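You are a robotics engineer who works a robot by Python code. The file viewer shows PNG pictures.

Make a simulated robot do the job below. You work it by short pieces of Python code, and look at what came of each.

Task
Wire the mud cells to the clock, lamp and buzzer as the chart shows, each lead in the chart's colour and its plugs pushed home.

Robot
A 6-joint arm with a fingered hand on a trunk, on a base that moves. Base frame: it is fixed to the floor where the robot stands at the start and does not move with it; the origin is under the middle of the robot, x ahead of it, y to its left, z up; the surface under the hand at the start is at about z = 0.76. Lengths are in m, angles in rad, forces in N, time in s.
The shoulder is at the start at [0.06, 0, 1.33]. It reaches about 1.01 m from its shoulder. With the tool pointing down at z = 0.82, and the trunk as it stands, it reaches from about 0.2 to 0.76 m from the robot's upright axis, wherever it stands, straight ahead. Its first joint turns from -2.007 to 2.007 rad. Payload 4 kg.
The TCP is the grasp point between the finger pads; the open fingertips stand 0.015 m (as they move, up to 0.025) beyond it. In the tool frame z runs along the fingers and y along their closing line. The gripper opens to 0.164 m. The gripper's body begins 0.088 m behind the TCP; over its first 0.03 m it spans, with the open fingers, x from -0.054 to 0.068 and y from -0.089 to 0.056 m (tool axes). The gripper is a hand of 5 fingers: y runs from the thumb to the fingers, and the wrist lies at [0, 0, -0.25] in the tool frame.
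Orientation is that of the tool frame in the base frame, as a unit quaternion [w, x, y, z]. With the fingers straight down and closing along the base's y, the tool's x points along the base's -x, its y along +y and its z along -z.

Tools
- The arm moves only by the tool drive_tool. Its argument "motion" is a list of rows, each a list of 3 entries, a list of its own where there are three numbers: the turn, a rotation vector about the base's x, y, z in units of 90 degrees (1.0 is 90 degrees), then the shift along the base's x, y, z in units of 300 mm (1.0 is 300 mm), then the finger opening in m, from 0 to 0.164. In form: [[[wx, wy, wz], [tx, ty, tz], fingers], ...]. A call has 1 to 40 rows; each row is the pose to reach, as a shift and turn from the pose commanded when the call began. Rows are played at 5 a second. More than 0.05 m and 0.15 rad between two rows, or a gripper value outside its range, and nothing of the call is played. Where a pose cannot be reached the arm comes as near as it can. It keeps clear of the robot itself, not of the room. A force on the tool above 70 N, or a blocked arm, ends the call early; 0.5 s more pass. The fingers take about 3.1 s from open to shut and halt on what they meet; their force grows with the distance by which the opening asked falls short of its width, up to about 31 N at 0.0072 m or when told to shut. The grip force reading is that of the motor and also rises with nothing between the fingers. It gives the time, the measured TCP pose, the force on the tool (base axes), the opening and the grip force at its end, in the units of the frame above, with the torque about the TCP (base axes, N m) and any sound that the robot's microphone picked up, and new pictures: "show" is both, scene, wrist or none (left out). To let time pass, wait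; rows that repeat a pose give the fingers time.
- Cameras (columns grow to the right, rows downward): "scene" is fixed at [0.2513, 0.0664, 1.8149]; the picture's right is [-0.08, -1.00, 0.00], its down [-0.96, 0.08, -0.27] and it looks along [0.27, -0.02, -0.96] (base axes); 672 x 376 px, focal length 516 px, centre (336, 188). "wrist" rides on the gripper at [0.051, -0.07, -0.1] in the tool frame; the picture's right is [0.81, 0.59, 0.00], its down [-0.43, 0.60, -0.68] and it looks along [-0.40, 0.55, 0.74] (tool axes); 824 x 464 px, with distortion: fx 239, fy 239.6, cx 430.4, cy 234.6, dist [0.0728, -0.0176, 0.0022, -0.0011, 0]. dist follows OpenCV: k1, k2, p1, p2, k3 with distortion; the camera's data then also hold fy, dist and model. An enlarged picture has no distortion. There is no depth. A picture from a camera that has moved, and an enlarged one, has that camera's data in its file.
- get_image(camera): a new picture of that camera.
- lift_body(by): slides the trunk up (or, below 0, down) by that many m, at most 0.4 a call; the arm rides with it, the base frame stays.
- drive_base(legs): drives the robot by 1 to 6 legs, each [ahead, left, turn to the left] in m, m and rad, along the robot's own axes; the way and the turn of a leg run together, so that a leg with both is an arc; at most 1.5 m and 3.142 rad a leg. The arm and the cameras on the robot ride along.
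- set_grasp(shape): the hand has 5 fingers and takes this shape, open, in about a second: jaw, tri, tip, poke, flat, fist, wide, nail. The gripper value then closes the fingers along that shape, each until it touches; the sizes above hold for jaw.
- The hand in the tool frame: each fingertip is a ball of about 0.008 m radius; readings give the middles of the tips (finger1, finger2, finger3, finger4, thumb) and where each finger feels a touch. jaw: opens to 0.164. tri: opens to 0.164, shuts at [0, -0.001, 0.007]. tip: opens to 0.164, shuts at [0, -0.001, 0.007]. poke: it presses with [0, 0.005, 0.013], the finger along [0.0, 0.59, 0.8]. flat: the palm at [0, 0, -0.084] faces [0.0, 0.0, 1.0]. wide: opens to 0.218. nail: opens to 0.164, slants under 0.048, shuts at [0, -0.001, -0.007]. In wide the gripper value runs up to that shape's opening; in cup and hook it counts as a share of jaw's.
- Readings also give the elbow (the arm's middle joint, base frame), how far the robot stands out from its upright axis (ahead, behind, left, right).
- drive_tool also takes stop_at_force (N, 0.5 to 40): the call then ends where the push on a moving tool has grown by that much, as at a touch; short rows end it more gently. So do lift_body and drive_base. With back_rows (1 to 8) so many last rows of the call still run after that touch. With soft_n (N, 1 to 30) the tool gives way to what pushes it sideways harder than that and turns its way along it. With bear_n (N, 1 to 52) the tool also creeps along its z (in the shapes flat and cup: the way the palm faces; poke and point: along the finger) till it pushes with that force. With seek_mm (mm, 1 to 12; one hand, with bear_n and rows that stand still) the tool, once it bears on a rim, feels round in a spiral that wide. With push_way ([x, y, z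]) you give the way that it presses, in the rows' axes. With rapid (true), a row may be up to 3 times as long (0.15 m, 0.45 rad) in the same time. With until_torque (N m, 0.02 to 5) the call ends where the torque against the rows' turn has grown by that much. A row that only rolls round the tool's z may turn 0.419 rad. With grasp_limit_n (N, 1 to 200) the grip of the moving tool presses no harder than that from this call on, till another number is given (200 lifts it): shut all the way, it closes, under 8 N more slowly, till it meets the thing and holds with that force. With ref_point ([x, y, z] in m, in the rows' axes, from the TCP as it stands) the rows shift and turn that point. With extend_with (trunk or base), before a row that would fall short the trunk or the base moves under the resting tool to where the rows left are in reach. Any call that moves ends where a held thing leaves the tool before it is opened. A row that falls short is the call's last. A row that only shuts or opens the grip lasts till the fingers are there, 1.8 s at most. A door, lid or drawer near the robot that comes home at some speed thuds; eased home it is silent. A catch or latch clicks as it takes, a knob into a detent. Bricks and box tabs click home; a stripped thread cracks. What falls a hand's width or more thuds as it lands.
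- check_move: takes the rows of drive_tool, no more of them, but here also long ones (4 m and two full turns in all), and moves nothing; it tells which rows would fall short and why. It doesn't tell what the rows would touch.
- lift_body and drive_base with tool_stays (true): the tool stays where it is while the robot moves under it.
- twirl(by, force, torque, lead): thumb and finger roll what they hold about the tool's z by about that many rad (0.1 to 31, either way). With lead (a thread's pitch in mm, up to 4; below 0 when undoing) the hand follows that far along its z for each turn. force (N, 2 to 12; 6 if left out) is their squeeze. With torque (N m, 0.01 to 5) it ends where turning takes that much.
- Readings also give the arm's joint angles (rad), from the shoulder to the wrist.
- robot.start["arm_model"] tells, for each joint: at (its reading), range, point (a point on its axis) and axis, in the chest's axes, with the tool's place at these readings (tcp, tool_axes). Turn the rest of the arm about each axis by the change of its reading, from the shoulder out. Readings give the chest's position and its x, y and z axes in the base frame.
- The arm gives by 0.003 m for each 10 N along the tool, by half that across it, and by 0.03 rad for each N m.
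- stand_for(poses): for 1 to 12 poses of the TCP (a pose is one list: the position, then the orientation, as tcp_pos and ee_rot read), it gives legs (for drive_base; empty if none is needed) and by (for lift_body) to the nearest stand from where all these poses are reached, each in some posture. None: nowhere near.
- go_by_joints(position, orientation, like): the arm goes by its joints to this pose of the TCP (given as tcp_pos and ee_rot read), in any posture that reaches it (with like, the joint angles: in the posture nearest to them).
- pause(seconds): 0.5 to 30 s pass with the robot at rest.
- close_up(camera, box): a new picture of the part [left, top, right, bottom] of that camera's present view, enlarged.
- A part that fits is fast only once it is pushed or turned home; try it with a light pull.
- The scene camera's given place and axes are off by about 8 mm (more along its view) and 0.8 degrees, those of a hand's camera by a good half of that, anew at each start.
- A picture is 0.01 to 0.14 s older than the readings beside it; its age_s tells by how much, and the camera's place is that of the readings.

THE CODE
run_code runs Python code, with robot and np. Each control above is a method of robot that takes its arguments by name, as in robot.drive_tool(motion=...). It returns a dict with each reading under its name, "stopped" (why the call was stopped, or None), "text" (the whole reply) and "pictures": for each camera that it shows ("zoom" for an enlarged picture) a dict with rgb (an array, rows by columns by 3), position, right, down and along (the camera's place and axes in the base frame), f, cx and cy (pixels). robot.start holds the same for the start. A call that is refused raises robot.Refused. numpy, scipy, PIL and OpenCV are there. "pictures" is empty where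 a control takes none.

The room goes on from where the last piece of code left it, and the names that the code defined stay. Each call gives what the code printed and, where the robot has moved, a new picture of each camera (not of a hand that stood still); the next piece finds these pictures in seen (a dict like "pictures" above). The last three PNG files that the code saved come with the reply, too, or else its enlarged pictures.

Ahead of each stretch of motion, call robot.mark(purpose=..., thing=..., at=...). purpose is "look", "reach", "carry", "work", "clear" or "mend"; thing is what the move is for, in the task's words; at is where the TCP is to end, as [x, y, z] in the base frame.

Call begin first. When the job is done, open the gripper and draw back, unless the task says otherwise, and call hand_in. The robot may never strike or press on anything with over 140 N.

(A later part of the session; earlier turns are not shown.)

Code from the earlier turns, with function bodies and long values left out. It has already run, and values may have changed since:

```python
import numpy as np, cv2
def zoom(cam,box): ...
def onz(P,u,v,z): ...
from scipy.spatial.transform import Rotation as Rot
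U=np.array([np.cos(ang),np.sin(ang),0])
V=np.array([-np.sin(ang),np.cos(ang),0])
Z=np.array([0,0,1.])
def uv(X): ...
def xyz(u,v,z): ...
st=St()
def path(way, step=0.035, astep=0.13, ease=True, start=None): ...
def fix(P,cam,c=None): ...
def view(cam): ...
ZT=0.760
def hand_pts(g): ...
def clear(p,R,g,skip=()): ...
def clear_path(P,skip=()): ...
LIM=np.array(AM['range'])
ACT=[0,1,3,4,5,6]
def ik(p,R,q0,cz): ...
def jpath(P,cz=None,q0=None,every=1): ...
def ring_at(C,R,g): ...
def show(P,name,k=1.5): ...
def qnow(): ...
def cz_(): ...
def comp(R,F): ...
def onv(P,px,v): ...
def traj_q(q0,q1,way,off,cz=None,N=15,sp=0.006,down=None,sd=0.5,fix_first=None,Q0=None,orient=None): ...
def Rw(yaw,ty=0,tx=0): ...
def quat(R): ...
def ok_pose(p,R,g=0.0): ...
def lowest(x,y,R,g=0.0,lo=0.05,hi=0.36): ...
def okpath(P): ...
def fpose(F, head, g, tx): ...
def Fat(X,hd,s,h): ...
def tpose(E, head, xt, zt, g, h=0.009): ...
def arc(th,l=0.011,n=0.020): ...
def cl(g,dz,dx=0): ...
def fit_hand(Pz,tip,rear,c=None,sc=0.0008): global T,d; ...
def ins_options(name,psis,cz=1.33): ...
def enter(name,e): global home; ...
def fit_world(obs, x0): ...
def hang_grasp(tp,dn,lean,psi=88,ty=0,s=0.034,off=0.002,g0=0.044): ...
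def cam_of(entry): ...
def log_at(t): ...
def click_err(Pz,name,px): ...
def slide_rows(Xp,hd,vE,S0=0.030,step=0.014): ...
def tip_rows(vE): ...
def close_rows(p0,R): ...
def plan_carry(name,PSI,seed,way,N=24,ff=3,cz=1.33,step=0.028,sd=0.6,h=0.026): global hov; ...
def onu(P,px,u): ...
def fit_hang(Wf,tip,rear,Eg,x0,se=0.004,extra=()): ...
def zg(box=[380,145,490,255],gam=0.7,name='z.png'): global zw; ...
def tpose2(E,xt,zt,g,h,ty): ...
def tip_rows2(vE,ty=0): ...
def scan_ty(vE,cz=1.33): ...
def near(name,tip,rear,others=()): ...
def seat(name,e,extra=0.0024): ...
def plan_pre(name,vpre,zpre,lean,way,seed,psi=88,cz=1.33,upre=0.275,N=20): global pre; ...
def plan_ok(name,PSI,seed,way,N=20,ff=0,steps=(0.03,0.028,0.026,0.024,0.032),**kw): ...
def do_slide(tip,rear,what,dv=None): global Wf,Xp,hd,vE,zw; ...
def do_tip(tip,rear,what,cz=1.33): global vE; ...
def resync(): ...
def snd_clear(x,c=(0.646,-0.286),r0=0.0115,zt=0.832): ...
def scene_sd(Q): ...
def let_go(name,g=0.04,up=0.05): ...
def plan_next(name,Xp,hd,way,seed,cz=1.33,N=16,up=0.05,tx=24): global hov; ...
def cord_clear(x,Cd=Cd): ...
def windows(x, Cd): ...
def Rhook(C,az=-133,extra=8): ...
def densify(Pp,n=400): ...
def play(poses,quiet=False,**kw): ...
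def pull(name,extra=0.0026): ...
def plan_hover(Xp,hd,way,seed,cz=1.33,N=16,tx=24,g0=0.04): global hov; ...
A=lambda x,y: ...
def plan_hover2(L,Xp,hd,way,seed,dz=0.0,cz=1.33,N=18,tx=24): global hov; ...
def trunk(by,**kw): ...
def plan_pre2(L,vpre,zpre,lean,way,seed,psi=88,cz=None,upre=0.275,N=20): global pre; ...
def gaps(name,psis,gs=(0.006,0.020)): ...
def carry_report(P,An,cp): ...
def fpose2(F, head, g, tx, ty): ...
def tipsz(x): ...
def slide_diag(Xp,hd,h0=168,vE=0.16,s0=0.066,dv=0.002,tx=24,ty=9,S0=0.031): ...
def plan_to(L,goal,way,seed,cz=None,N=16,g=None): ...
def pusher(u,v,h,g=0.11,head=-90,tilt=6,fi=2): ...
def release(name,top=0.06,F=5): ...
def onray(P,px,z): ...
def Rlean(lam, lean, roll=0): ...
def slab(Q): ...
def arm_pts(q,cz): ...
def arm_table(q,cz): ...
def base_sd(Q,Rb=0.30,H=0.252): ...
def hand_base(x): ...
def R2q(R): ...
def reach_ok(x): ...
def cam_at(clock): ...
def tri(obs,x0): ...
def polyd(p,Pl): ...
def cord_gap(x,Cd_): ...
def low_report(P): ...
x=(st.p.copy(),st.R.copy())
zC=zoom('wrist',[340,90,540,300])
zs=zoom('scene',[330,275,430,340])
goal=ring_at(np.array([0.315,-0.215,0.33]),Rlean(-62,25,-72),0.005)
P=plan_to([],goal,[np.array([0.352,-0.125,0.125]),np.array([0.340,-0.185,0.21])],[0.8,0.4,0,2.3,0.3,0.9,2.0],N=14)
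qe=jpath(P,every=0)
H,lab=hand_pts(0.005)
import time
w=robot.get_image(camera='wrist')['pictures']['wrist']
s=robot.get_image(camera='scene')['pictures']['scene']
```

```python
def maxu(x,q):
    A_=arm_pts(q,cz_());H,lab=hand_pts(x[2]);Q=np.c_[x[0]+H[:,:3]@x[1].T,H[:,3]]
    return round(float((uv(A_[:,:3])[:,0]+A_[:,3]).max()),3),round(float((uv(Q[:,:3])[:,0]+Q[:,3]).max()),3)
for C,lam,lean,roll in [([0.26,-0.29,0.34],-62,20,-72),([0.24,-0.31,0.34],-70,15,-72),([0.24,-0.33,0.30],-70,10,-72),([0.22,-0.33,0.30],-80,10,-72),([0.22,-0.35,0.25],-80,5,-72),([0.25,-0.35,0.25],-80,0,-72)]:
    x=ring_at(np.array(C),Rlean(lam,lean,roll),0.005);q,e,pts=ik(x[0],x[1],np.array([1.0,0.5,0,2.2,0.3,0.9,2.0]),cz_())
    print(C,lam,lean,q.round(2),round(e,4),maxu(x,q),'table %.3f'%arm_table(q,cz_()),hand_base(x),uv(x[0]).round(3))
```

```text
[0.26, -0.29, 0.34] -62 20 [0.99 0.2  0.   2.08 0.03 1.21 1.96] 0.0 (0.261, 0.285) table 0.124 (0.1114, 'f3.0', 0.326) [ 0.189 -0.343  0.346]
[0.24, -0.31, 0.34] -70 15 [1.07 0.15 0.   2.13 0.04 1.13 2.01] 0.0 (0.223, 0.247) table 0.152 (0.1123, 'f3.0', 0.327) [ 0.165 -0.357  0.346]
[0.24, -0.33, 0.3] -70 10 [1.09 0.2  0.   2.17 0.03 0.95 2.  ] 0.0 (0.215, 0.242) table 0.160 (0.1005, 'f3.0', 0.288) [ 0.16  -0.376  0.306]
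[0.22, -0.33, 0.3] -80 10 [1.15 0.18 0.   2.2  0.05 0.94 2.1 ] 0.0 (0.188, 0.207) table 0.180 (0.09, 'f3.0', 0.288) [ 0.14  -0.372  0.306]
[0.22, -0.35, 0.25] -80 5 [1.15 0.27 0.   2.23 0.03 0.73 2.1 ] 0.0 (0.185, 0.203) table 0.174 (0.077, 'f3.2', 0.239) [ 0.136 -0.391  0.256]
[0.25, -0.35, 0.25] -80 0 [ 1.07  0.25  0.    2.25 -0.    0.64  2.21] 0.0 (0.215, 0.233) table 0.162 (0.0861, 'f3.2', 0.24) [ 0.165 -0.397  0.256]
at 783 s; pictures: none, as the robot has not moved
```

```python
goal=ring_at(np.array([0.255,-0.30,0.335]),Rlean(-66,18,-72),0.005)
P=plan_to([],goal,[np.array([0.350,-0.128,0.125]),np.array([0.330,-0.20,0.205])],[1.0,0.2,0,2.1,0.03,1.2,1.96],N=14)
print(len(P));low_report(P);jpath(P,every=0)
```

```text
goal q [1.02 0.19 0.   2.1  0.04 1.16 1.99]
10
[ 0.345 -0.105  0.11 ] table 0.036 leg 0.092 (0.0389, 'f3.0', 0.088) (-0.0009, 'f4.0')
[ 0.35  -0.135  0.132] table 0.029 leg 0.073 (0.0529, 'f3.1', 0.11) (0.0285, 'f4.0')
[ 0.345 -0.162  0.158] table 0.035 leg 0.065 (0.0574, 'f3.2', 0.137) (0.0563, 'f4.0')
[ 0.336 -0.186  0.187] table 0.052 leg 0.064 (0.0591, 'f3.2', 0.166) (0.0829, 'f4.0')
[ 0.326 -0.209  0.216] table 0.074 leg 0.071 (0.0616, 'f3.1', 0.195) (0.1085, 'f4.0')
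[ 0.314 -0.231  0.244] table 0.084 leg 0.085 (0.0664, 'f3.1', 0.223) (0.1373, 'f4.0')
[ 0.3   -0.253  0.272] table 0.100 leg 0.104 (0.0732, 'f3.0', 0.252) (0.1688, 'f4.0')
[ 0.284 -0.273  0.3  ] table 0.114 leg 0.116 (0.0844, 'f3.0', 0.28) (0.2013, 'f4.0')
[ 0.266 -0.293  0.327] table 0.128 leg 0.130 (0.1008, 'f3.0', 0.308) (0.2332, 'f4.0')
[ 0.256 -0.302  0.341] table 0.136 leg 0.139 (0.1102, 'f3.0', 0.322) (0.2491, 'f4.0')
max dq 0.10 max e 0.0000 min margin 0.21
at 783 s; pictures: scene, wrist
```

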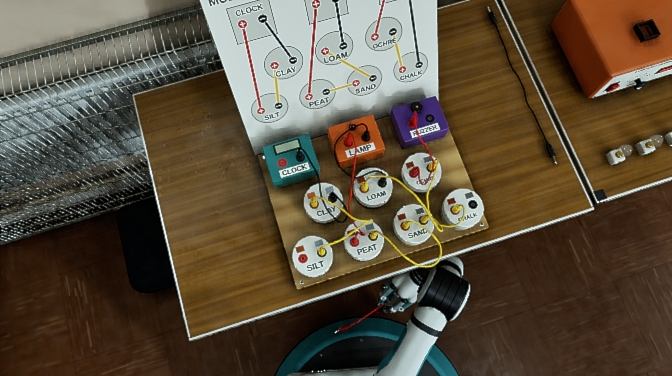

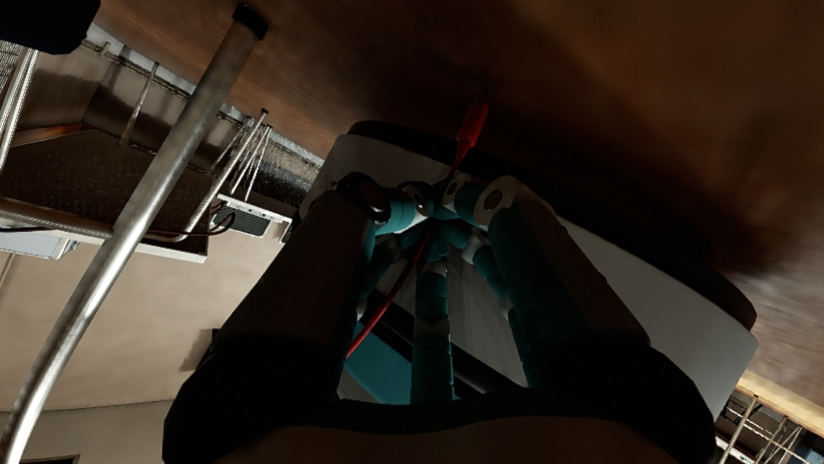

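```python
robot.mark(purpose='mend',thing='fallen red lead, lift it out from under the table',at=[float(a) for a in P[-1][0]])
r=play(P)
print(qnow(),cz_(),maxu((st.p,st.R,st.g),qnow()))
w=view('wrist');show((255*(w['rgb']/255.)**0.6).astype(np.uint8),'w.png',1.3)
```

```text
t 785.8 uvz [ 0.1814 -0.3511  0.3391] err mm [-0.3  0.2 -1.6] deg [ 0.05 -0.16 -0.11] F [0.4, -0.4, -0.3] T [0.0, 0.0, 0.0] gap 0.0071 grip 8.9 stopped None
  q [1.026, 0.192, 0.0, 2.098, 0.047, 1.162, 1.988] chest [-0.0002, 0.0003, 0.4759]
   fingertips: [[0.0077, -0.0026, 0.0058], [0.0059, 0.0069, 0.0049], [-0.006, 0.0066, 0.0046], [-0.0087, -0.0021, 0.0056], [-0.0004, -0.0096, 0.0047]]
   joints allow a turn about the tool's z of: [0.873, -4.887]
[1.026 0.192 0.    2.098 0.047 1.162 1.988] 0.4759 (0.244, 0.271)
at 786 s; pictures: scene, wrist, w.png
```

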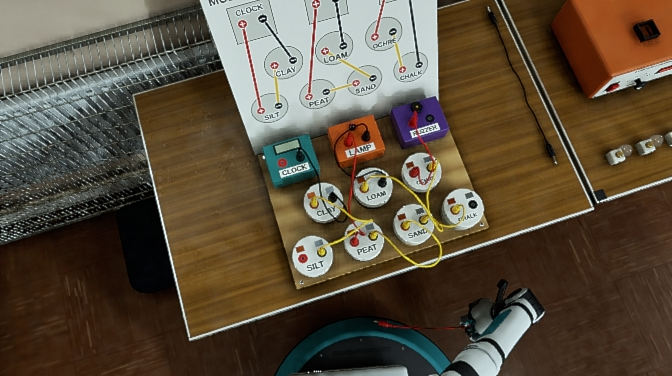

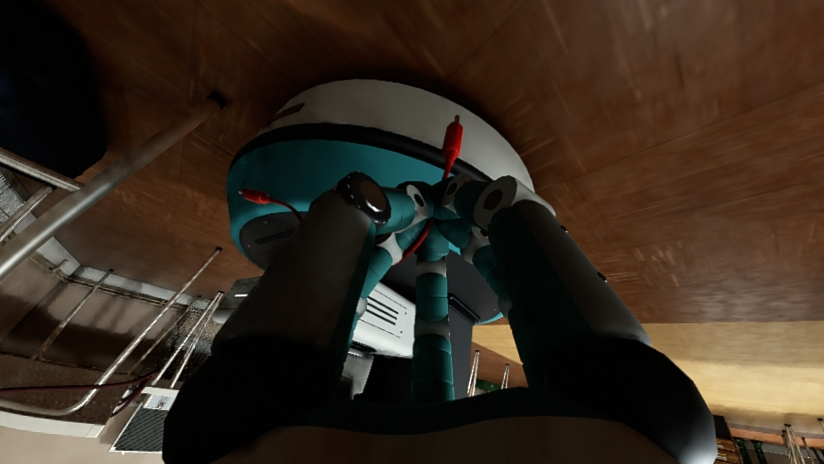

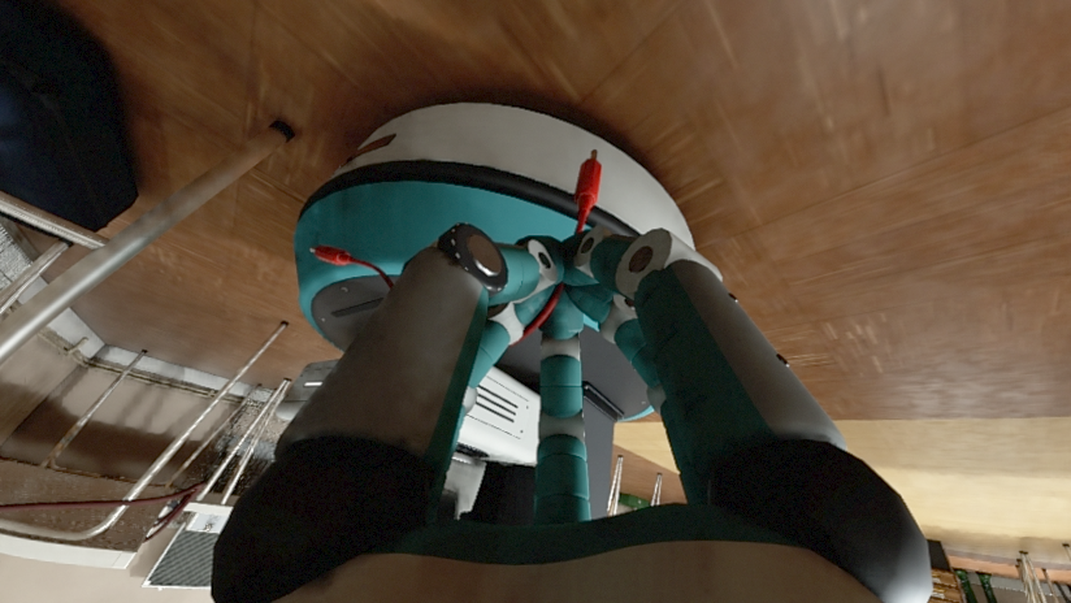

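```python
robot.mark(purpose='mend',thing='fallen red lead, lift it to above the table',at=[float(a) for a in st.p+0.8*Z])
r=trunk(0.4);print(r['text'][-300:])
r=trunk(0.4);print(r['text'][-300:])
w=view('wrist');show((255*(w['rgb']/255.)**0.7).astype(np.uint8),'w.png',1.3)
```

```text
trunk dz 0.4002 None
t 791.4 uvz [ 0.182  -0.3509  0.7385] err mm [ 0.2  0.5 -2.2] deg [ 0.2  -0.01 -0.02] F [-0.4, -0.1, -0.2] T [-0.02, -0.04, -0.02] gap 0.0071 grip 8.5 stopped None
  q [1.025, 0.194, 0.0, 2.098, 0.045, 1.162, 1.99] chest [0.0011, 0.0005, 0.8761]
   fingertips: [[0.0077, -0.0026, 0.0058], [0.0059, 0.0069, 0.0049], [-0.006, 0.0066, 0.0046], [-0.0087, -0.0021, 0.0056], [-0.0004, -0.0096, 0.0047]]
45, 1.162, 1.99]
elbow: [0.1166, -0.0928, 1.2129]
trunk travel left (down, up): [-0.405, 0.585]
robot x, y, heading: [0.0017, 0.0022, 0.003]
stands out: [0.371, 0.308, 0.308, 0.434]
chest position: [0.0011, 0.0005, 0.8761]
chest axes: [[1.0, 0.0, -0.0004], [0.0, 1.0, 0.0004], [0.0004, -0.0004, 1.0]]
trunk dz 0.4016 None
t 797.0 uvz [ 0.182  -0.3511  1.1387] err mm [ 0.3  0.3 -2. ] deg [ 0.11 -0.07 -0.19] F [0.4, 0.2, -0.4] T [-0.01, -0.01, 0.01] gap 0.0071 grip 9.1 stopped None
  q [1.025, 0.195, 0.0, 2.1, 0.045, 1.161, 1.99] chest [0.0, -0.0015, 1.2777]
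   fingertips: [[0.0077, -0.0026, 0.0058], [0.0059, 0.0069, 0.0049], [-0.006, 0.0066, 0.0046], [-0.0087, -0.0021, 0.0056], [-0.0004, -0.0096, 0.0047]]
.045, 1.161, 1.99]
elbow: [0.1149, -0.0914, 1.6135]
trunk travel left (down, up): [-0.805, 0.185]
robot x, y, heading: [0.0017, 0.0022, 0.003]
stands out: [0.371, 0.308, 0.308, 0.434]
chest position: [0.0, -0.0015, 1.2777]
chest axes: [[1.0, 0.0, -0.0004], [0.0, 1.0, 0.0003], [0.0004, -0.0003, 1.0]]
at 797 s; pictures: scene, wrist, w.png
```

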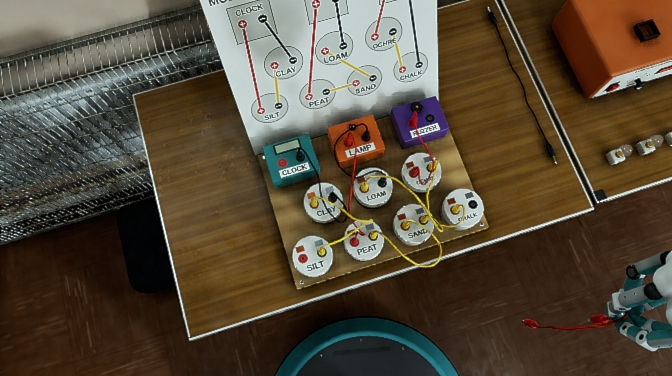

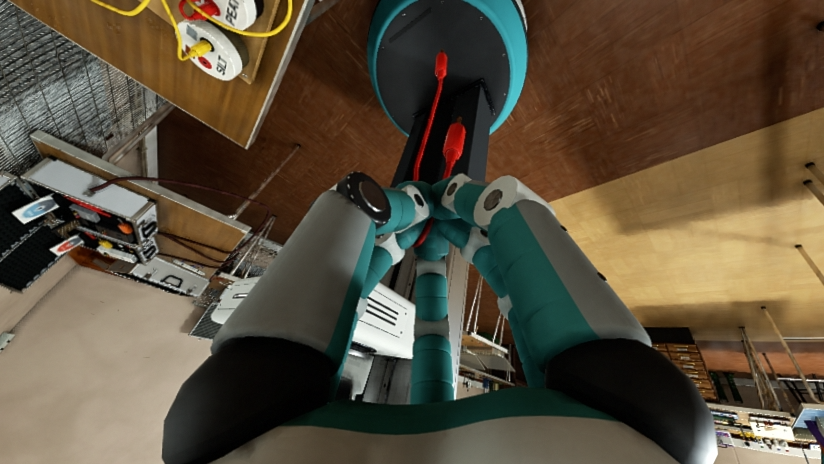

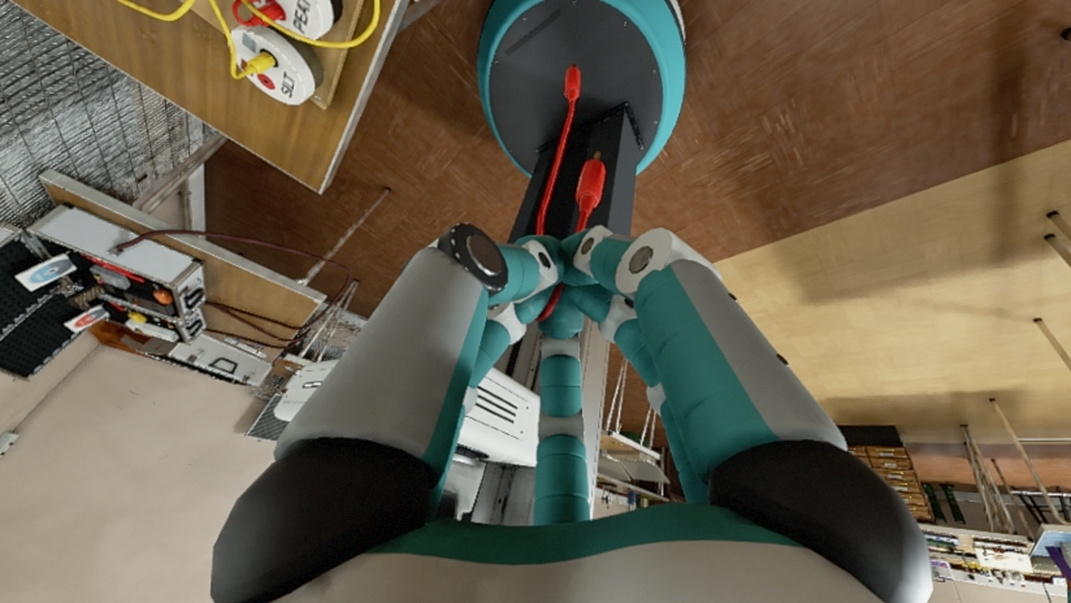

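```python
zw=zoom('wrist',[340,40,540,260]);Wf=fix(zw,'wrist');show(zw,'w.png',1.5)
zs=zoom('scene',[510,270,672,370]);Sf=fix(zs,'scene');show(zs,'s.png',1.5)
```

```text
at 798 s; pictures: w.png, s.png
```

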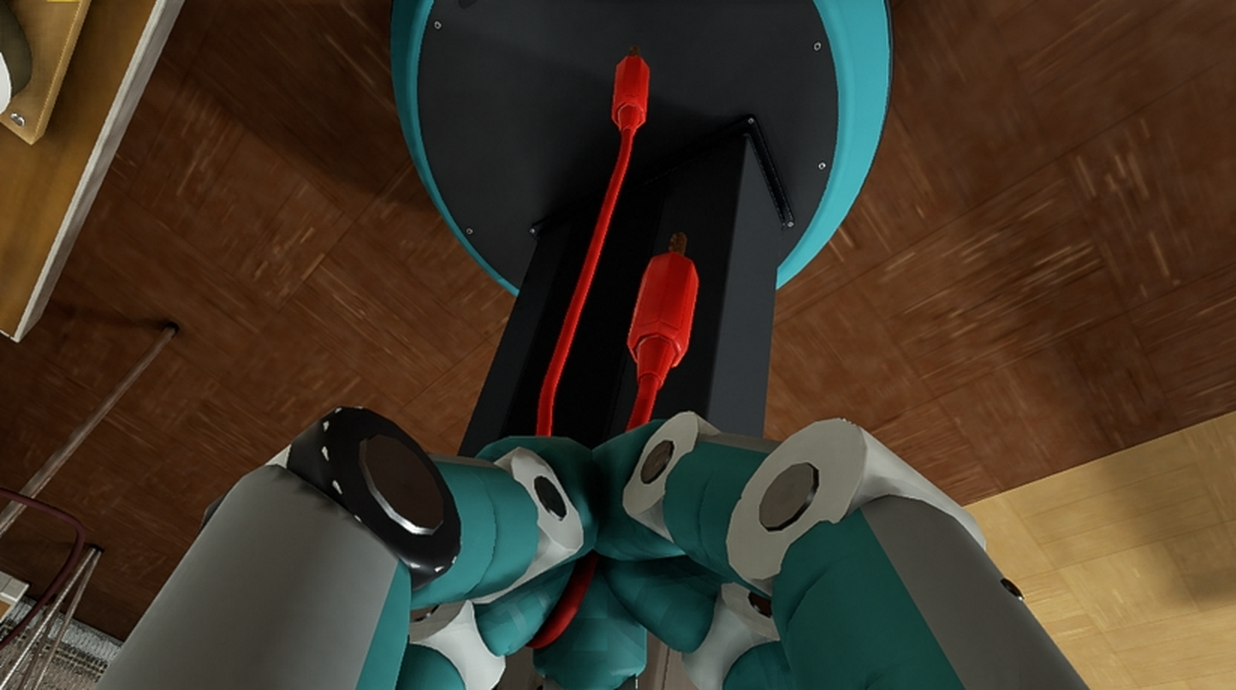

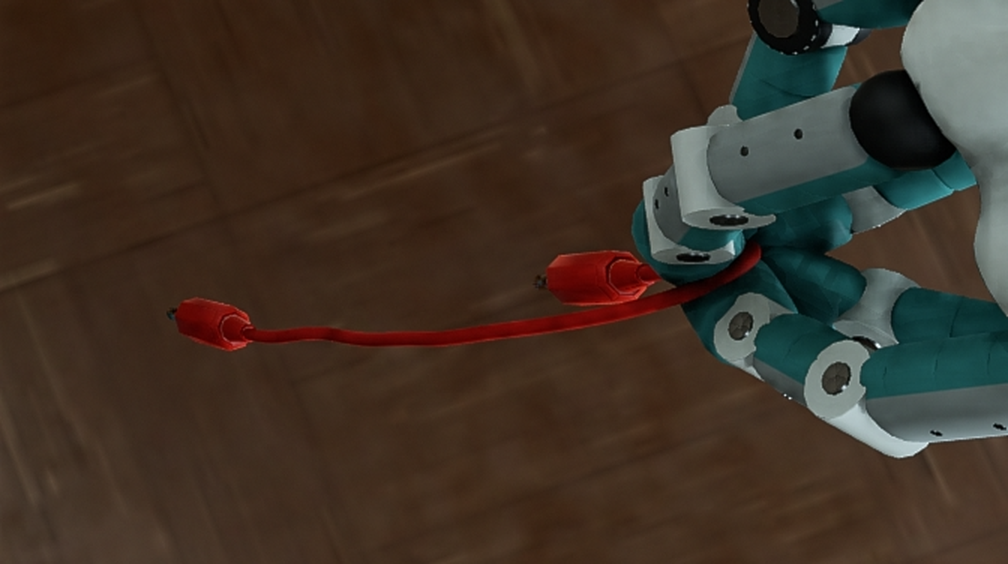

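```python
k=1/1.5
A=lambda x,y:np.array([x*k,y*k])
Qt,Qd=fit_world([(Wf,0,A(679,236),0.3),(Wf,0.055,A(650,385),0.4),(Sf,0,A(537,283),1.5),(Sf,0.055,A(655,276),1.5)],st.p-0.09*Z)
Pt_,Pd=fit_world([(Wf,0,A(635,48),0.5),(Wf,0.055,A(627,137),0.6),(Sf,0,A(168,314),1.5),(Sf,0.055,A(257,335),1.5)],st.p-0.28*Z)
print('ring',uv(st.mp+0.006*st.mR[:,2]) if hasattr(st,'mp') else uv(st.p))
for X,dd in ((Qt,Qd),(Pt_,Pd)):
    print('tool: tip',(st.R.T@(X-st.p)).round(4),'rear',(st.R.T@(X-0.055*dd-st.p)).round(4),'dir',(st.R.T@dd).round(3))
print(st.last['text'])
```

```text
tip [ 0.177  -0.3475  1.0309] dir [ 0.005  0.012 -1.   ] sd [0.0005 0.0004 0.0009 0.0095 0.0088] cost 1.2
tip [ 0.1848 -0.3078  0.8735] dir [ 0.153  0.004 -0.988] sd [0.0005 0.0005 0.0014 0.0113 0.0113] cost 2.5
ring [ 0.1817 -0.3493  1.133 ]
tool: tip [ 0.0292 -0.0055  0.1058] rear [0.0137 0.     0.0533] dir [ 0.282 -0.099  0.954]
tool: tip [ 0.0369 -0.024   0.2671] rear [ 0.0222 -0.0105  0.2158] dir [ 0.267 -0.246  0.932]
clock: 797.0
tcp_pos: [0.2561, -0.3014, 1.1387]
ee_rot: [-0.065, 0.733, -0.662, -0.143]
force: [0.4, 0.2, -0.4]
torque: [-0.01, -0.01, 0.01]
finger_gap: 0.0071
finger_force: 9.1
shape: jaw
fingertips: [[0.0077, -0.0026, 0.0058], [0.0059, 0.0069, 0.0049], [-0.006, 0.0066, 0.0046], [-0.0087, -0.0021, 0.0056], [-0.0004, -0.0096, 0.0047]]
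joint angles: [1.025, 0.195, 0.0, 2.1, 0.045, 1.161, 1.99]
elbow: [0.1149, -0.0914, 1.6135]
trunk travel left (down, up): [-0.805, 0.185]
robot x, y, heading: [0.0017, 0.0022, 0.003]
stands out: [0.371, 0.308, 0.308, 0.434]
chest position: [0.0, -0.0015, 1.2777]
chest axes: [[1.0, 0.0, -0.0004], [0.0, 1.0, 0.0003], [0.0004, -0.0003, 1.0]]
at 798 s; pictures: none, as the robot has not moved
```

```python
print('psi now',np.degrees(np.arctan2(st.R[:,0]@V,st.R[:,0]@U)))
for cz in (1.278,1.2,1.15,1.12):
  for v in (0.15,0.18,0.21):
    PP=slide_rows(xyz(0.39,v,ZT+0.006),180,v,S0=0.031,step=0.016)+tip_rows2(v,0)
    q=ik(PP[0][0],PP[0][1],np.array([-0.7,1.0,0,2.3,0.3,-0.3,0.0]),cz)[0];q0=q.copy();o=[]
    for x in PP:
        q2,e,_=ik(x[0],x[1],q,cz);o.append((np.abs(q2-q).max(),e,np.minimum(q2-LIM[:,0],LIM[:,1]-q2)[ACT].min()));q=q2
    o=np.array(o);print(cz,v,q0.round(2),q.round(2),'dq %.2f e %.4f m %.2f'%(o[:,0].max(),o[:,1].max(),o[:,2].min()))
```

```text
psi now -97.812259725301
1.278 0.15 [-0.56  1.13  0.    1.68  0.2   0.74  0.16] [-0.74  1.01  0.    2.19  3.1   0.06 -2.58] dq 2.29 e 0.0002 m -0.24
1.278 0.18 [-0.61  1.14  0.    1.64  0.22  0.76  0.19] [-0.82  1.02  0.    2.15 -0.11 -0.02  0.7 ] dq 0.65 e 0.0001 m 0.41
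1.278 0.21 [-0.66  1.16  0.    1.59  0.25  0.79  0.23] [-0.88  1.02  0.    2.1   0.2   0.02  0.46] dq 0.20 e 0.0002 m 0.46
1.2 0.15 [-0.56  0.93  0.    1.79  0.18  0.82  0.18] [-0.74  0.77  0.    2.32  0.05  0.06  0.46] dq 0.18 e 0.0002 m 0.24
1.2 0.18 [-0.61  0.95  0.    1.75  0.21  0.84  0.22] [-0.82  0.78  0.    2.28  0.03  0.09  0.56] dq 0.19 e 0.0002 m 0.29
1.2 0.21 [-0.66  0.97  0.    1.71  0.23  0.86  0.25] [-0.88  0.79  0.    2.23  0.02  0.13  0.63] dq 0.19 e 0.0001 m 0.34
1.15 0.15 [-0.56  0.81  0.    1.84  0.17  0.89  0.2 ] [-0.74  0.6   0.    2.38  0.02  0.16  0.5 ] dq 0.13 e 0.0001 m 0.18
1.15 0.18 [-0.61  0.83  0.    1.81  0.2   0.91  0.23] [-0.82  0.62  0.    2.34  0.02  0.19  0.57] dq 0.14 e 0.0001 m 0.23
1.15 0.21 [-0.66  0.85  0.    1.76  0.22  0.92  0.27] [-0.88  0.63  0.    2.29  0.01  0.22  0.64] dq 0.14 e 0.0001 m 0.28
1.12 0.15 [-0.56  0.74  0.    1.87  0.17  0.94  0.21] [-0.74  0.5   0.    2.41  0.01  0.23  0.5 ] dq 0.13 e 0.0001 m 0.15
1.12 0.18 [-0.61  0.76  0.    1.83  0.19  0.95  0.24] [-0.82  0.52  0.    2.37  0.01  0.26  0.58] dq 0.13 e 0.0001 m 0.20
1.12 0.21 [-0.66  0.78  0.    1.79  0.21  0.97  0.28] [-0.88  0.54  0.    2.31  0.01  0.29  0.65] dq 0.13 e 0.0001 m 0.25
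at 798 s; pictures: none, as the robot has not moved
```

```python
VL=0.18
goal=ring_at(xyz(0.392,VL,1.165),Rlean(18,16,-72),0.005)
P=plan_to([],goal,[xyz(0.235,-0.22,1.16),xyz(0.275,-0.06,1.175),xyz(0.325,0.08,1.175)],[-0.6,0.3,0,2.1,0.0,1.1,1.9],N=18)
jpath(P,every=2)
for x in P: print(uv(x[0]).round(3),(x[1].T@-Z).round(2))
# later laying poses at the lower trunk
q=ik(goal[0]-0.12*Z,goal[1],np.array([-0.6,0.3,0,2.1,0.0,1.1,1.9]),1.158)[0]
for u_,z_,ln in ((0.392,1.045,16),(0.5,0.98,12),(0.6,0.89,5),(0.66,0.80,0)):
    x=ring_at(xyz(u_,VL,z_),Rlean(18,ln,-72),0.005);q,e,_=ik(x[0],x[1],q,1.158);print(q.round(2),round(e,4),clear(*x))
```

```text
goal q [-0.69  0.18  0.    2.02  0.11  1.2   2.2 ]
0 [0.97 0.17 2.13 0.03 1.17 2.  ] dq 0.05 e 0.0000 margin 0.24 elbow [ 0.09 -0.1   1.62] wrist [ 0.21 -0.41  1.38]
2 [ 0.77  0.06  2.24 -0.    1.2   2.03] dq 0.11 e 0.0000 margin 0.21 elbow [ 0.09 -0.06  1.63] wrist [ 0.27 -0.34  1.39]
4 [ 0.53 -0.05  2.34 -0.01  1.24  2.06] dq 0.12 e 0.0000 margin 0.17 elbow [ 0.07 -0.03  1.63] wrist [ 0.31 -0.25  1.39]
6 [ 0.26 -0.12  2.4   0.02  1.28  2.08] dq 0.14 e 0.0000 margin 0.13 elbow [ 0.05 -0.01  1.63] wrist [ 0.35 -0.17  1.4 ]
8 [-0.02 -0.13  2.4   0.07  1.29  2.11] dq 0.14 e 0.0000 margin 0.12 elbow [ 0.05 -0.01  1.63] wrist [ 0.38 -0.08  1.4 ]
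10 [-0.29 -0.07  2.34  0.13  1.28  2.14] dq 0.13 e 0.0000 margin 0.13 elbow [ 0.07 -0.01  1.63] wrist [0.41 0.01 1.4 ]
12 [-0.51  0.03  2.22  0.15  1.26  2.17] dq 0.10 e 0.0000 margin 0.16 elbow [ 0.1  -0.    1.63] wrist [0.43 0.09 1.41]
14 [-0.66  0.15  2.06  0.12  1.22  2.2 ] dq 0.08 e 0.0000 margin 0.20 elbow [0.14 0.02 1.62] wrist [0.46 0.17 1.41]
15 [-0.69  0.18  2.02  0.11  1.2   2.2 ] dq 0.04 e 0.0000 margin 0.21 elbow [0.15 0.03 1.62] wrist [0.46 0.19 1.41]
max dq 0.14 max e 0.0000 min margin 0.12
[ 0.19  -0.334  1.144] [ 0.3  -0.11  0.95]
[ 0.206 -0.3    1.149] [ 0.31 -0.14  0.94]
[ 0.221 -0.264  1.154] [ 0.32 -0.16  0.94]
[ 0.233 -0.228  1.159] [ 0.33 -0.17  0.93]
[ 0.243 -0.191  1.164] [ 0.34 -0.19  0.92]
[ 0.252 -0.153  1.168] [ 0.35 -0.19  0.92]
[ 0.261 -0.116  1.172] [ 0.36 -0.19  0.91]
[ 0.271 -0.079  1.174] [ 0.37 -0.18  0.91]
[ 0.281 -0.041  1.175] [ 0.38 -0.16  0.91]
[ 0.292 -0.004  1.175] [ 0.39 -0.15  0.91]
[0.305 0.032 1.175] [ 0.39 -0.13  0.91]
[0.32  0.068 1.175] [ 0.38 -0.12  0.92]
[0.337 0.102 1.175] [ 0.36 -0.11  0.93]
[0.357 0.135 1.173] [ 0.33 -0.1   0.94]
[0.381 0.165 1.172] [ 0.29 -0.09  0.95]
[0.394 0.18  1.171] [ 0.26 -0.09  0.96]
[-0.69  0.18  0.    2.02  0.11  1.2   2.2 ] 0.0 (0.241, 'plugSILT-', 'f2.0')
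[-0.61  0.47  0.    1.78  0.07  1.09  2.14] 0.0 (0.2028, 'SILT', 'f3.0')
[-0.56  0.76  0.    1.55  0.03  0.92  2.11] 0.0 (0.1191, 'table', 'f1.0')
[-0.54  1.01  0.    1.35  0.    0.79  2.11] 0.0002 (0.03, 'table', 'f1.0')
at 798 s; pictures: scene, wrist
```

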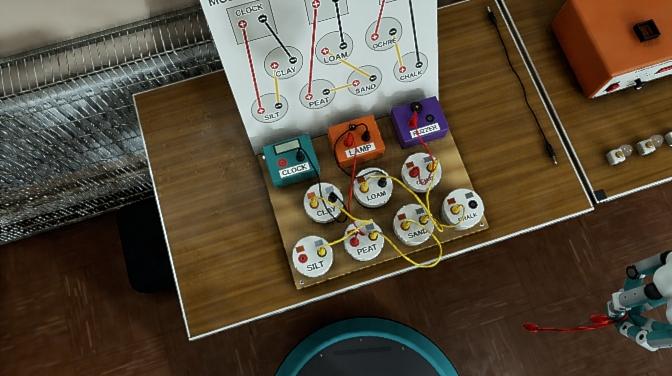

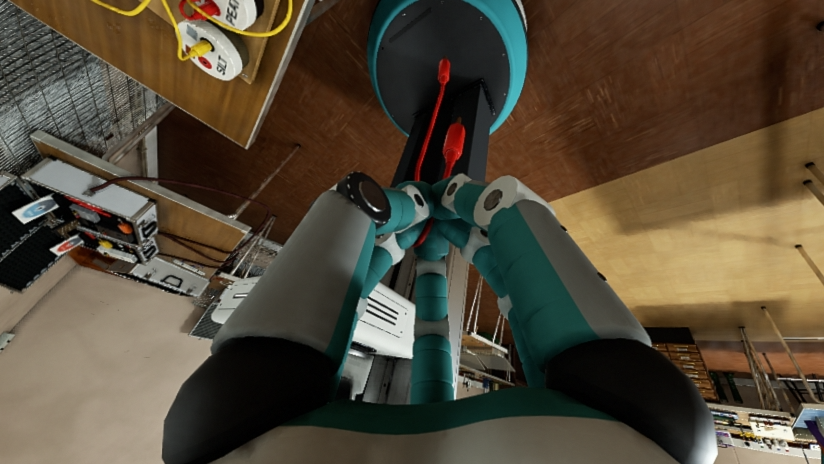

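```python
robot.mark(purpose='mend',thing='fallen red lead, bring it back over the table',at=[float(a) for a in P[-1][0]-0.12*Z])
r=play(P)
r=trunk(-0.12)
w=view('wrist');s=view('scene');show(w,'w.png',1.5);show(s,'s.png',1.5)
```

```text
t 802.3 uvz [0.3928 0.1814 1.1697] err mm [-1.1  1.  -1.1] deg [-0.02  0.19 -0.12] F [0.0, 0.3, 0.2] T [0.01, -0.03, 0.01] gap 0.0071 grip 9.1 stopped None
  q [-0.682, 0.176, 0.0, 2.028, 0.11, 1.203, 2.203] chest [0.0015, 0.0029, 1.276]
   fingertips: [[0.0077, -0.0029, 0.0051], [0.0047, 0.0071, 0.0051], [-0.006, 0.0066, 0.0046], [-0.0087, -0.0021, 0.0056], [-0.0004, -0.0096, 0.0047]]
   joints allow a turn about the tool's z of: [0.698, -5.061]
trunk dz -0.1181 None
t 804.4 uvz [0.394  0.1818 1.05  ] err mm [-0.1  1.7 -0.8] deg [-0.02  0.19 -0.12] F [-1.2, 0.0, -0.5] T [0.0, 0.0, 0.04] gap 0.0071 grip 9.0 stopped None
  q [-0.684, 0.178, 0.0, 2.026, 0.11, 1.201, 2.203] chest [0.001, 0.0024, 1.1579]
   fingertips: [[0.0077, -0.0029, 0.0051], [0.0047, 0.0071, 0.0051], [-0.006, 0.0066, 0.0046], [-0.0087, -0.0021, 0.0056], [-0.0004, -0.0096, 0.0047]]
at 805 s; pictures: scene, wrist, w.png, s.png
```

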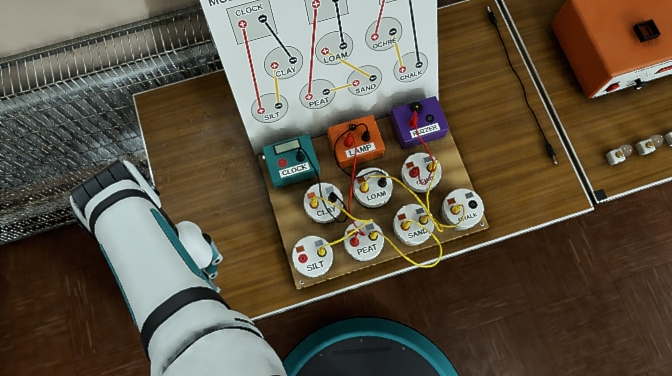

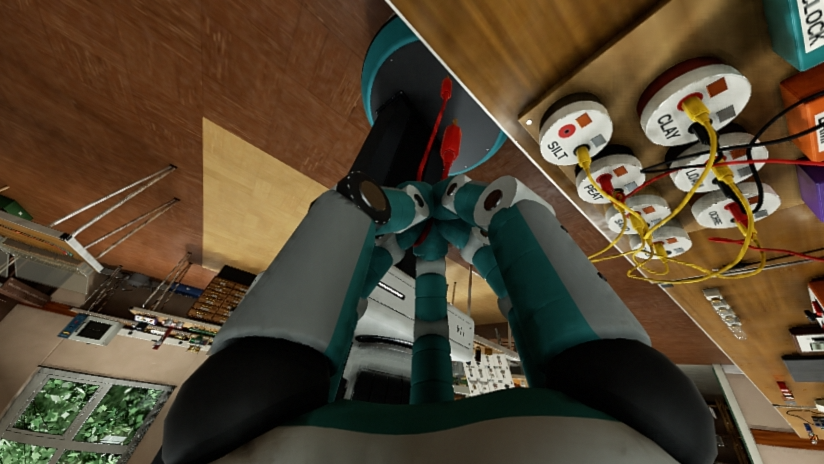

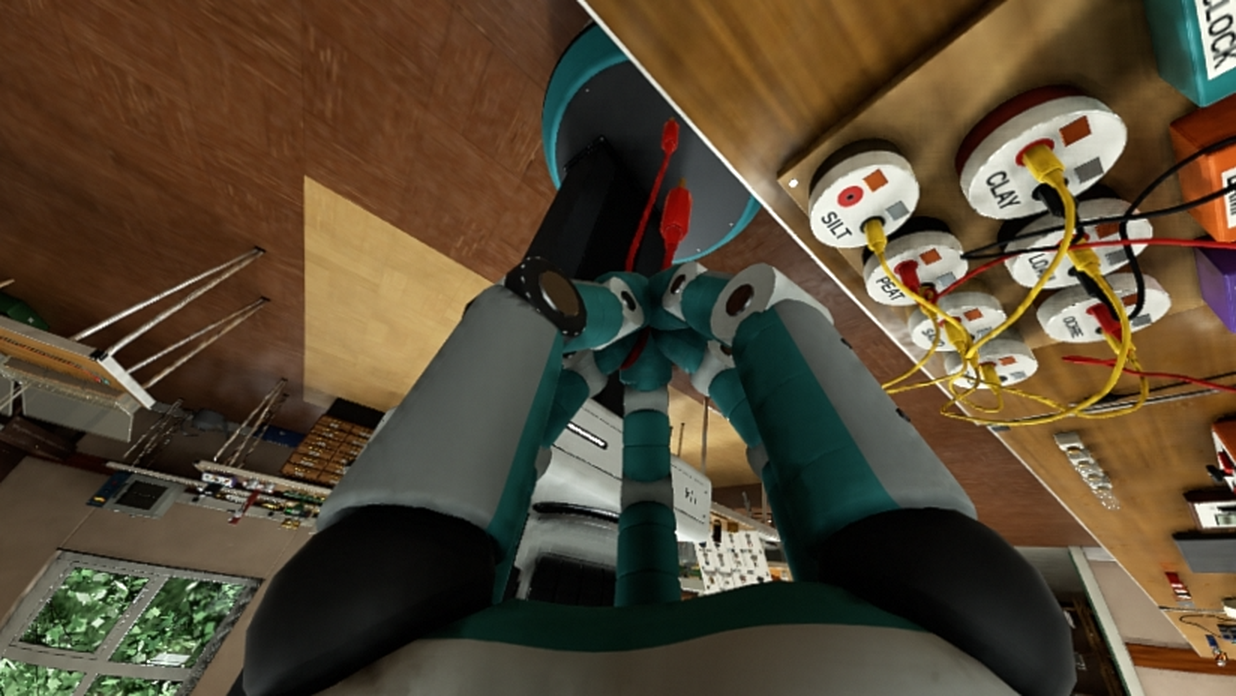

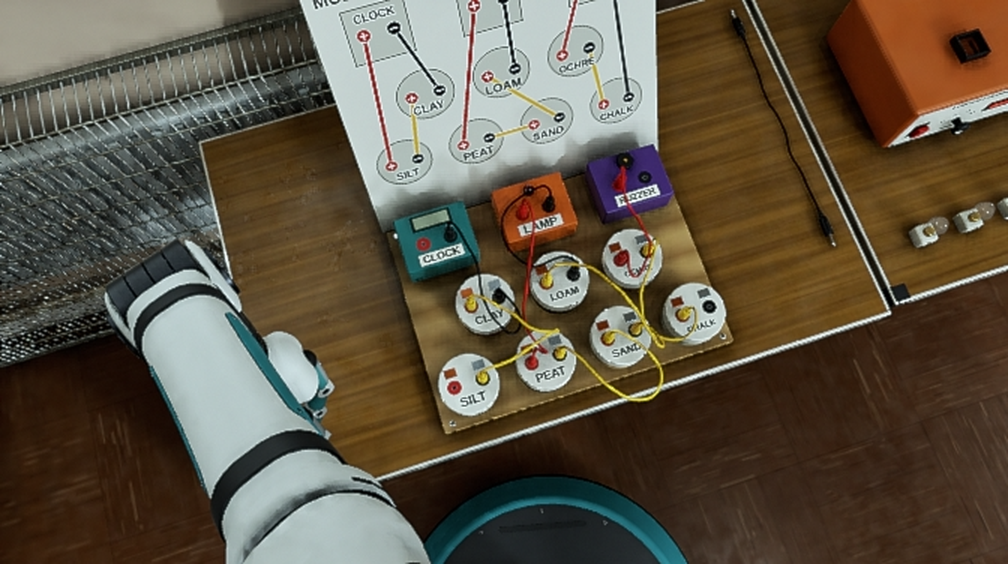

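```python
def ptip():
    z=zoom('wrist',[400,30,500,130]);F=fix(z,'wrist');im=z['rgb'].astype(int)
    m=(im[...,0]>110)&(im[...,0]>2.6*im[...,1])&(im[...,0]>2.6*im[...,2]);ys,xs=np.nonzero(m);y0=ys.min();x0=xs[ys<y0+12].mean()
    return z,uv(onz(F,x0,y0,0.803))
for i in range(8):
    z,X=ptip();print(X.round(3));time.sleep(0.15)
show(z,'z.png',1.2)
```

```text
[0.355 0.179 0.803]
[0.355 0.179 0.803]
[0.355 0.179 0.803]
[0.355 0.179 0.803]
[0.355 0.179 0.803]
[0.355 0.179 0.803]
[0.355 0.179 0.803]
[0.355 0.179 0.803]
at 805 s; pictures: z.png
```

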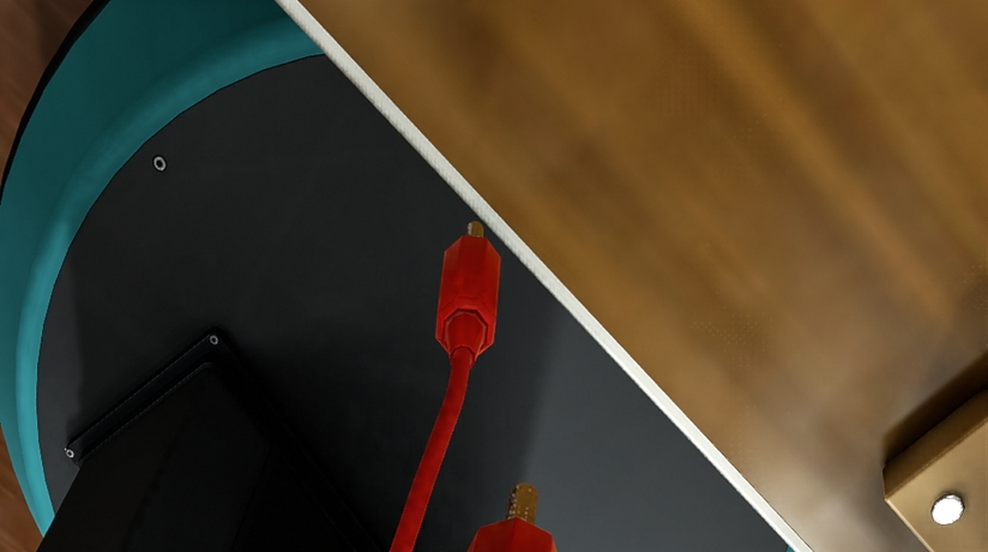

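```python
W=[ring_at(xyz(u_,v_,z_),Rlean(18,ln,-72),0.005) for u_,v_,z_,ln in ((0.425,0.181,1.036,15),(0.455,0.182,1.006,14),(0.51,0.183,0.977,12),(0.562,0.185,0.937,9),(0.61,0.187,0.89,6),(0.648,0.182,0.845,3),(0.675,0.165,0.808,1),(0.688,0.148,0.792,0))]
P=path(W,step=0.022);cp=clear_path(P);jpath(P,every=0);print(clear(P[-1][0],P[-1][1],0.036));assert okpath(P)
robot.mark(purpose='mend',thing='fallen red lead, lay it back on the table',at=[float(a) for a in P[-1][0]])
r=play(P)
w=view('wrist');s=view('scene');show(w,'w.png',1.5);show(s,'s.png',1.5)
```

```text
min clearance (0.022, 'table', 'f1.0', 19) of 20 rows
max dq 0.05 max e 0.0001 min margin 0.21
(0.022, 'table', 'f1.0')
t 809.9 uvz [0.6878 0.1495 0.7971] err mm [-0.5  1.4 -0.9] deg [-0.23  0.23 -0.23] F [0.3, -0.6, -0.4] T [0.0, 0.01, -0.04] gap 0.0072 grip 8.7 stopped None
  q [-0.478, 1.059, 0.0, 1.269, -0.002, 0.815, 2.054] chest [0.0022, 0.0025, 1.1577]
   fingertips: [[0.0077, -0.0029, 0.0051], [0.0047, 0.0071, 0.0051], [-0.0045, 0.0056, 0.0049], [-0.0084, -0.0023, 0.005], [-0.0004, -0.0096, 0.0047]]
   joints allow a turn about the tool's z of: [0.873, -5.061]
at 810 s; pictures: scene, wrist, w.png, s.png
```

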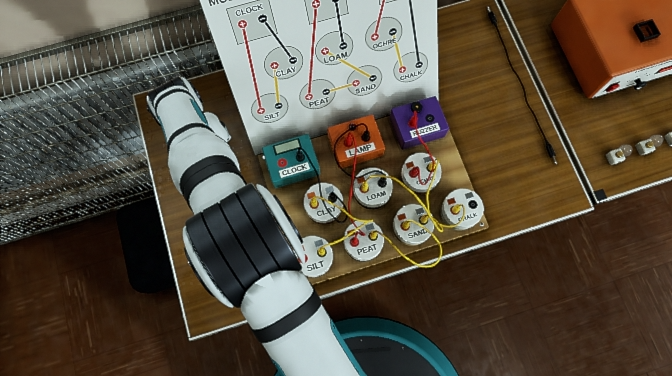

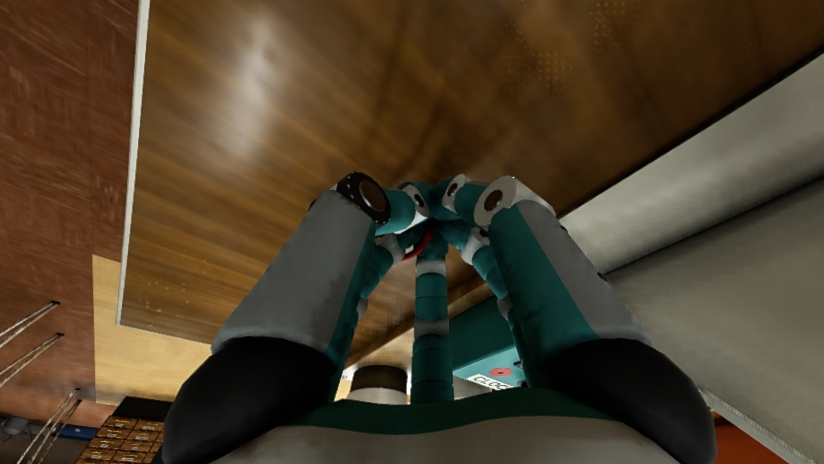

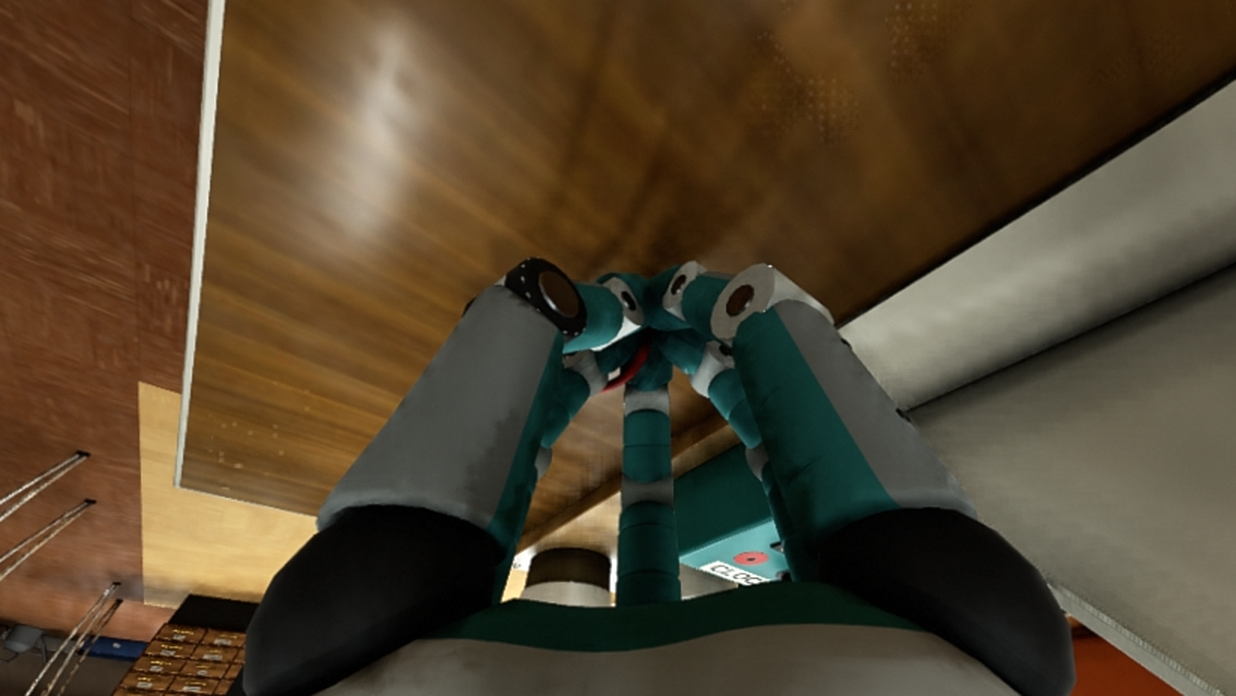

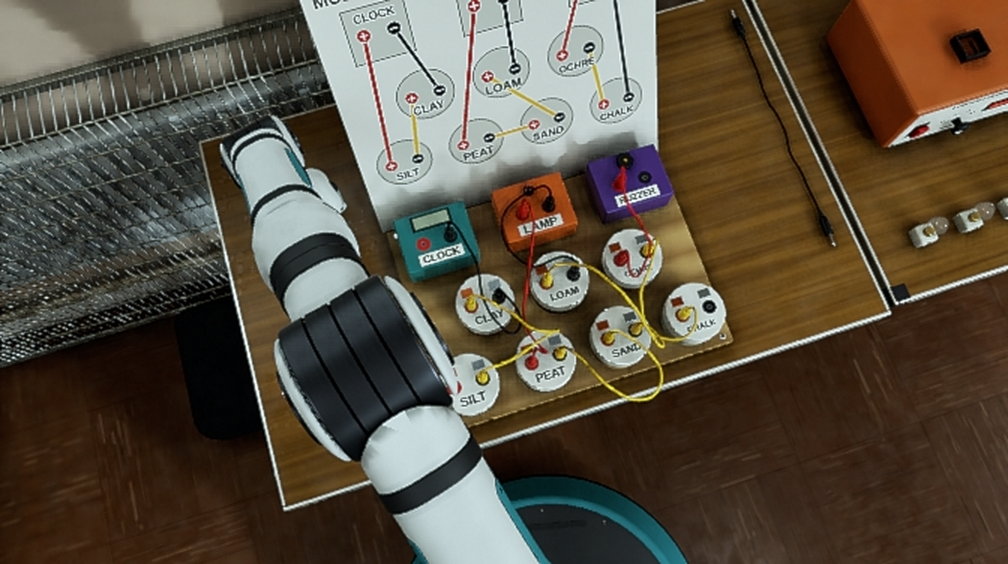

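```python
p0,R0=st.p.copy(),st.R.copy()
def rz(R,a): return Rot.from_euler('z',a,degrees=True).as_matrix()@R
L=[(p0,R0,0.040),(p0+0.012*Z,R0,0.042),(p0+0.035*Z-0.005*U,rz(R0,4),0.042),(p0+0.055*Z-0.022*U+0.004*V,rz(R0,11),0.042),(p0+0.062*Z-0.04*U+0.008*V,rz(R0,17),0.042)]
print([clear(*x) for x in L]);assert okpath(L)
robot.mark(purpose='clear',thing='red lead on the table',at=[float(a) for a in L[-1][0]])
r=play(L)
w=view('wrist');show(w,'w.png',1.5)
```

```text
[(0.022, 'table', 'f1.0'), (0.0281, 'chart', 'f2.2'), (0.0345, 'chart', 'f2.2'), (0.0522, 'chart', 'f2.2'), (0.0681, 'chart', 'f2.2')]
t 812.0 uvz [0.6467 0.1584 0.8584] err mm [-1.8  2.1 -1.6] deg [-0.31 -0.28 -0.09] F [0.1, 0.0, -0.1] T [-0.03, 0.02, 0.02] gap 0.0408 grip 0.0 stopped None
  q [-0.51, 0.852, 0.0, 1.484, -0.007, 0.803, 1.789] chest [0.0018, 0.0025, 1.1577]
   fingertips: [[0.0265, -0.0091, 0.0076], [0.0168, 0.0247, 0.0064], [-0.0175, 0.0236, 0.0074], [-0.0278, -0.0095, 0.007], [-0.0002, -0.0291, 0.0075]]
   joints allow a turn about the tool's z of: [1.222, -4.712]
at 812 s; pictures: scene, wrist, w.png
```

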